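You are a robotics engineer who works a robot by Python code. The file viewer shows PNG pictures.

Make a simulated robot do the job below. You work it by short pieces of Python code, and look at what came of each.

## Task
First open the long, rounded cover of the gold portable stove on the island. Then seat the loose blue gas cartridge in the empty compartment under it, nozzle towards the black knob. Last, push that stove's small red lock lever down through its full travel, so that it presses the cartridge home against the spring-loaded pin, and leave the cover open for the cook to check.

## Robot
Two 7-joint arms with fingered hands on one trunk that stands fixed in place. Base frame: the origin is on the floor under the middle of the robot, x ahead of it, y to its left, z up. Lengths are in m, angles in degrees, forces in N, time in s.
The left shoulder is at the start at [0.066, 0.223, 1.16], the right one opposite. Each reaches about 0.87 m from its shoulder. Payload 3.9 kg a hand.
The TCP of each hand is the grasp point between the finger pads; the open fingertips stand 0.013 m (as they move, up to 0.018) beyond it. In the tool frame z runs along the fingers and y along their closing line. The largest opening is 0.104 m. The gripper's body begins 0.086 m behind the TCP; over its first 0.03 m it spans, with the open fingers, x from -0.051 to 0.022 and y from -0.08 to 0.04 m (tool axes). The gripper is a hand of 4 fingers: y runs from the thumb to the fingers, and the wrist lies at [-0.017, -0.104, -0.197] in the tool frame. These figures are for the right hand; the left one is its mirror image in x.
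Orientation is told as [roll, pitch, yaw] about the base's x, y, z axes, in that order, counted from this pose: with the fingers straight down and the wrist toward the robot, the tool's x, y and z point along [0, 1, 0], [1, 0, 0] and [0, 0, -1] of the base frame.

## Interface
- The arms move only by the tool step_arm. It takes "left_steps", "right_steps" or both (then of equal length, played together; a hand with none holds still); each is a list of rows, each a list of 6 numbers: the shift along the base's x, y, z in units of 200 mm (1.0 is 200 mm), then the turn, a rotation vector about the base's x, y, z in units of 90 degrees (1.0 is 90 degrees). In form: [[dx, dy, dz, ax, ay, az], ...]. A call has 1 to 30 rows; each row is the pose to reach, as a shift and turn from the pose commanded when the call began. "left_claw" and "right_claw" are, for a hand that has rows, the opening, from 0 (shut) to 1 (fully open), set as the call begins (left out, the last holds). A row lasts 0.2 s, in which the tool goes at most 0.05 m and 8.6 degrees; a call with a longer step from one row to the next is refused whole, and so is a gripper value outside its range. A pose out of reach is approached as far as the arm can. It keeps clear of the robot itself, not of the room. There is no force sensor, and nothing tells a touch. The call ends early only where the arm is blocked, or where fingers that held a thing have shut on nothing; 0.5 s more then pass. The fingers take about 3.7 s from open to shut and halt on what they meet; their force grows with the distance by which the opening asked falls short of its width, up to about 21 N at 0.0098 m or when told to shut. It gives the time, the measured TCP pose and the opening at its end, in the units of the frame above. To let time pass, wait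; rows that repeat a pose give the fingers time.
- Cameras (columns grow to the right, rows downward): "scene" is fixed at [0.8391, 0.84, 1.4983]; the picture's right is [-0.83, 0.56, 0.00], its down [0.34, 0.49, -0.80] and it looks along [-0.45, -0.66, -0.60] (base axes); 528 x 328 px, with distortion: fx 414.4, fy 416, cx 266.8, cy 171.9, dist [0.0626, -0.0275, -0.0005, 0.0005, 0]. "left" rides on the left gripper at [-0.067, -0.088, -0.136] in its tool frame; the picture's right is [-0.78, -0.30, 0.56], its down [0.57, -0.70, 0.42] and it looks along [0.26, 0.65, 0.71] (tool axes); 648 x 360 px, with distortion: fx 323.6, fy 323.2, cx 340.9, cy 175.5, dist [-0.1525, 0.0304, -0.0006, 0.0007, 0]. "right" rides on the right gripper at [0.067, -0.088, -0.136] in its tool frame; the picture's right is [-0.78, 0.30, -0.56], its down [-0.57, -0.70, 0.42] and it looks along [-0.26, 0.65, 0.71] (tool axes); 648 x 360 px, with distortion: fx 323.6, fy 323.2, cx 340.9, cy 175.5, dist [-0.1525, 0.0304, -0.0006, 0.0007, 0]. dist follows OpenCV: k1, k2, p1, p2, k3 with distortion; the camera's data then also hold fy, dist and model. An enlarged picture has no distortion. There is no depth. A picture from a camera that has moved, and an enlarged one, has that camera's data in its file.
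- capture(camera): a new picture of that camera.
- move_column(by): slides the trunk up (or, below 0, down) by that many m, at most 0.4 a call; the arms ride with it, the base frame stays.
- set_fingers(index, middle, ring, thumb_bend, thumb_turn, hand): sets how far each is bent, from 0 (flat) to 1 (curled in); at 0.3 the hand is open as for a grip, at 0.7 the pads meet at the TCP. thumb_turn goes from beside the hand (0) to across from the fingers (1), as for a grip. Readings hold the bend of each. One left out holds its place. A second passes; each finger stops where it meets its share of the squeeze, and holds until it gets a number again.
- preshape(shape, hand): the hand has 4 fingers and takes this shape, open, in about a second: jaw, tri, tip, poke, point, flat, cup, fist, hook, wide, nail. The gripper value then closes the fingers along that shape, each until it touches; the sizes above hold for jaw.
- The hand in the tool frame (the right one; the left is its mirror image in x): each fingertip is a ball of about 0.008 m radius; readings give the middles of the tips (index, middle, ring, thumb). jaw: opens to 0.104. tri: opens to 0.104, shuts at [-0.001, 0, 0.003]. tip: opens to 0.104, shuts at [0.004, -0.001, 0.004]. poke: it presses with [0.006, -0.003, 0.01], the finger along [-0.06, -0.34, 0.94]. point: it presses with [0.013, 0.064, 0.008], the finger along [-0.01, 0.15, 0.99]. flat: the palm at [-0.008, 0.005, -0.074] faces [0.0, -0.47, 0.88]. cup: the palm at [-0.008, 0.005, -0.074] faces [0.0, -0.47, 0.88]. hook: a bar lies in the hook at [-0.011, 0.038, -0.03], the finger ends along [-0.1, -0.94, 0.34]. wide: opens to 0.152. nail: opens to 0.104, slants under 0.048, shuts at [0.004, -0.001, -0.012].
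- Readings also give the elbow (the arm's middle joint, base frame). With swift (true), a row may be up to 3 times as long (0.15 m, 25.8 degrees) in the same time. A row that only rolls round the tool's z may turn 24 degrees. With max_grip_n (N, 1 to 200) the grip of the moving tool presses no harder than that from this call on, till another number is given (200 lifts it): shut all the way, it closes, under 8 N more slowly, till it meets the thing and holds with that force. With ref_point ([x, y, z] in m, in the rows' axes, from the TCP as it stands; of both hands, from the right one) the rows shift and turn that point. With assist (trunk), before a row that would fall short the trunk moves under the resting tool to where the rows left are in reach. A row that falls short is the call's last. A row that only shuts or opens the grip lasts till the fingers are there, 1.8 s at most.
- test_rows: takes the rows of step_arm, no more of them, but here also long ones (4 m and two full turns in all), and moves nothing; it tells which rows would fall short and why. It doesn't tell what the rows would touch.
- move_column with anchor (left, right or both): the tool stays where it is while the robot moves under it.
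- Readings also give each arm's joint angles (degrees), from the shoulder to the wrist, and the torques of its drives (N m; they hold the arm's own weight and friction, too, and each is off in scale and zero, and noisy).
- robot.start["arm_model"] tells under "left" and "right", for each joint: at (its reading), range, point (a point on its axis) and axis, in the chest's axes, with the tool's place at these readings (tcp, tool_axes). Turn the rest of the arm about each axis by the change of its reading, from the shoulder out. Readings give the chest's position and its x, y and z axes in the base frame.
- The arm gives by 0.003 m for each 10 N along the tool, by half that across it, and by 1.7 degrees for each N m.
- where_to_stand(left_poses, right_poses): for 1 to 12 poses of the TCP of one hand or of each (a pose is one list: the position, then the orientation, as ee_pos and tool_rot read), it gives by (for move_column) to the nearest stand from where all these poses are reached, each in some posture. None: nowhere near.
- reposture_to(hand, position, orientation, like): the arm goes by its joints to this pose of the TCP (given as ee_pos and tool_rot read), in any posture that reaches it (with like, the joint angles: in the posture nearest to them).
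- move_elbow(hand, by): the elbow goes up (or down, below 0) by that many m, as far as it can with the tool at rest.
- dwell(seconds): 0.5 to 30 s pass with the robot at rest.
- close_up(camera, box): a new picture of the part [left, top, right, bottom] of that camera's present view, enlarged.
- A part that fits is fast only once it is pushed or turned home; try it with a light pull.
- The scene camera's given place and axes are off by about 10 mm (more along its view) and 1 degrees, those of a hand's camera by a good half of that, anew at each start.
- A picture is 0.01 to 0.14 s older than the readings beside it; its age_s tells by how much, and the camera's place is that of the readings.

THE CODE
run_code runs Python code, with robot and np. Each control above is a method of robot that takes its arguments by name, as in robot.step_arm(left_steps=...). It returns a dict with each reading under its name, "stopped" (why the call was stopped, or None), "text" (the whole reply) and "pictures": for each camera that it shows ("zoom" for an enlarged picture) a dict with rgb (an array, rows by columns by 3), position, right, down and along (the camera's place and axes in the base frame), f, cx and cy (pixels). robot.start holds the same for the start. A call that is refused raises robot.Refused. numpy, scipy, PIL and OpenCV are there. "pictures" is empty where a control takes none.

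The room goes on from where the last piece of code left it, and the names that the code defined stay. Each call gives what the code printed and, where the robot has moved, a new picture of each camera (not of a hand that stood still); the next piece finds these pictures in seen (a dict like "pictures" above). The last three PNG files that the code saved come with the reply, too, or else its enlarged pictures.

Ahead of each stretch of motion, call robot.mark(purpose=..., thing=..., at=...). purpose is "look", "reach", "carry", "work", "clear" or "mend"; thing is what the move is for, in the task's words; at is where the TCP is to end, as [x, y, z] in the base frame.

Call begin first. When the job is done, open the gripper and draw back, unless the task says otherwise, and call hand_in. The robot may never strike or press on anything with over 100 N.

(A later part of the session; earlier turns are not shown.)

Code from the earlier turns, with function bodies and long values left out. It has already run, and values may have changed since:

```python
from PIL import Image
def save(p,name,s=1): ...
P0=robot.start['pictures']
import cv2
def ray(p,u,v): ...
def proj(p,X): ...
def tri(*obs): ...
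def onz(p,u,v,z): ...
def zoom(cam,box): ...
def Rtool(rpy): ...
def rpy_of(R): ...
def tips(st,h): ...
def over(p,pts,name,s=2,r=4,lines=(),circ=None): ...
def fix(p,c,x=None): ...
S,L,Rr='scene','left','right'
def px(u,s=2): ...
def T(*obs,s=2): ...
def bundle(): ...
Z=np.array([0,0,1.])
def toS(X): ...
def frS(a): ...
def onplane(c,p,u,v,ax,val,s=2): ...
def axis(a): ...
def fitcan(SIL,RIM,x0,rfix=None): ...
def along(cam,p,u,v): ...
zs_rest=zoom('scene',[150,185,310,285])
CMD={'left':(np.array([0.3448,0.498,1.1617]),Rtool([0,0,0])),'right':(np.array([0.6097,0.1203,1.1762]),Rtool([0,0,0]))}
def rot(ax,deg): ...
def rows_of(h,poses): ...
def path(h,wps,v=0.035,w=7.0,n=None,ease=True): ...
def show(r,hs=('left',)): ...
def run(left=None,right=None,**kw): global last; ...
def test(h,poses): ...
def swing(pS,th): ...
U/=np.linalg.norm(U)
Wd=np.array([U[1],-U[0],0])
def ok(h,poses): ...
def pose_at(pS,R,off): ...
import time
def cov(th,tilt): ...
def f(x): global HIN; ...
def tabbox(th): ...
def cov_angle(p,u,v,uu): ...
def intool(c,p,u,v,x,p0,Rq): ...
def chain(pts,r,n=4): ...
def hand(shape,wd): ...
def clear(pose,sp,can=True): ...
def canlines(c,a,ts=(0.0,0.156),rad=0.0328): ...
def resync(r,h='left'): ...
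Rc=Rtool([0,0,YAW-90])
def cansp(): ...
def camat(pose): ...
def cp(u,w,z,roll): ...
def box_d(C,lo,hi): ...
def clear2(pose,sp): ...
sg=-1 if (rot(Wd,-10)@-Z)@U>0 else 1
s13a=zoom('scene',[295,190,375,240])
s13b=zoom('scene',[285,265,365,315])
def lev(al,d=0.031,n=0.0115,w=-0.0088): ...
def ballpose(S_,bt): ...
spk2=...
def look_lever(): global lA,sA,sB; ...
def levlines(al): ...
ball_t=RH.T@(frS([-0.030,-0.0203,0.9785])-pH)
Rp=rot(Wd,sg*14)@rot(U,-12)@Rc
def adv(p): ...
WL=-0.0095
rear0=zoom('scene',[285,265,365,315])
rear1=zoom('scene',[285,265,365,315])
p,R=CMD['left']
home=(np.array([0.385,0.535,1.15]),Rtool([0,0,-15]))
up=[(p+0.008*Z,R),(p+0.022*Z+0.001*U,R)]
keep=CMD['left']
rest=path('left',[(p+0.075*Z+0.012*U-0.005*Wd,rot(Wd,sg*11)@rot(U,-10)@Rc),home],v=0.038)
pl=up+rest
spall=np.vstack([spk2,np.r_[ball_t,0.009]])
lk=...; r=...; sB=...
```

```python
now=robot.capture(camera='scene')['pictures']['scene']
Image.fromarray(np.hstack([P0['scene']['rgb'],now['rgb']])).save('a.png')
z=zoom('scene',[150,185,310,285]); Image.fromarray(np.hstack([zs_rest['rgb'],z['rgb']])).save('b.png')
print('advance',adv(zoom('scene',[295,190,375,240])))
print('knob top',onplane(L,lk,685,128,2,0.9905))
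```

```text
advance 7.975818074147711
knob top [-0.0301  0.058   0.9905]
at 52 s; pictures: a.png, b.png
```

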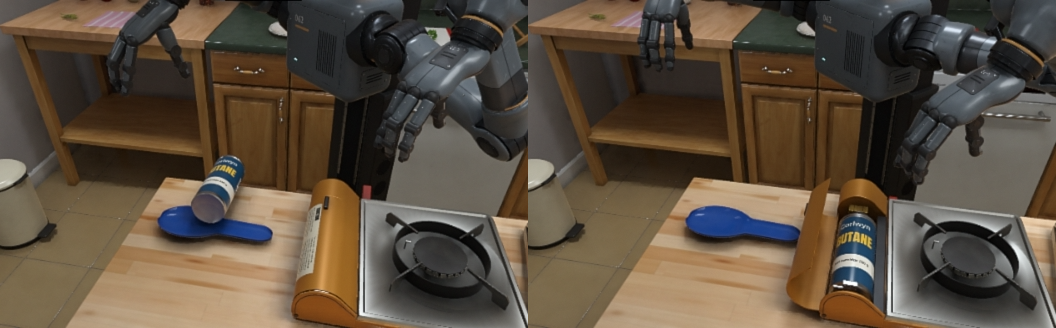

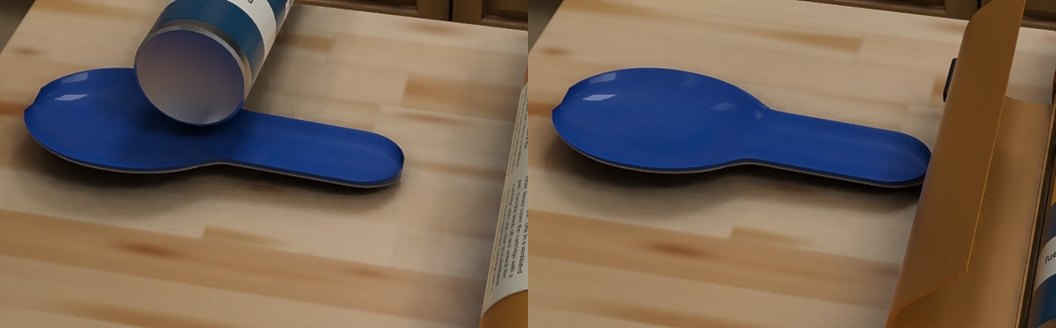

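Request:
hand_in()

```text
Handed in.
```

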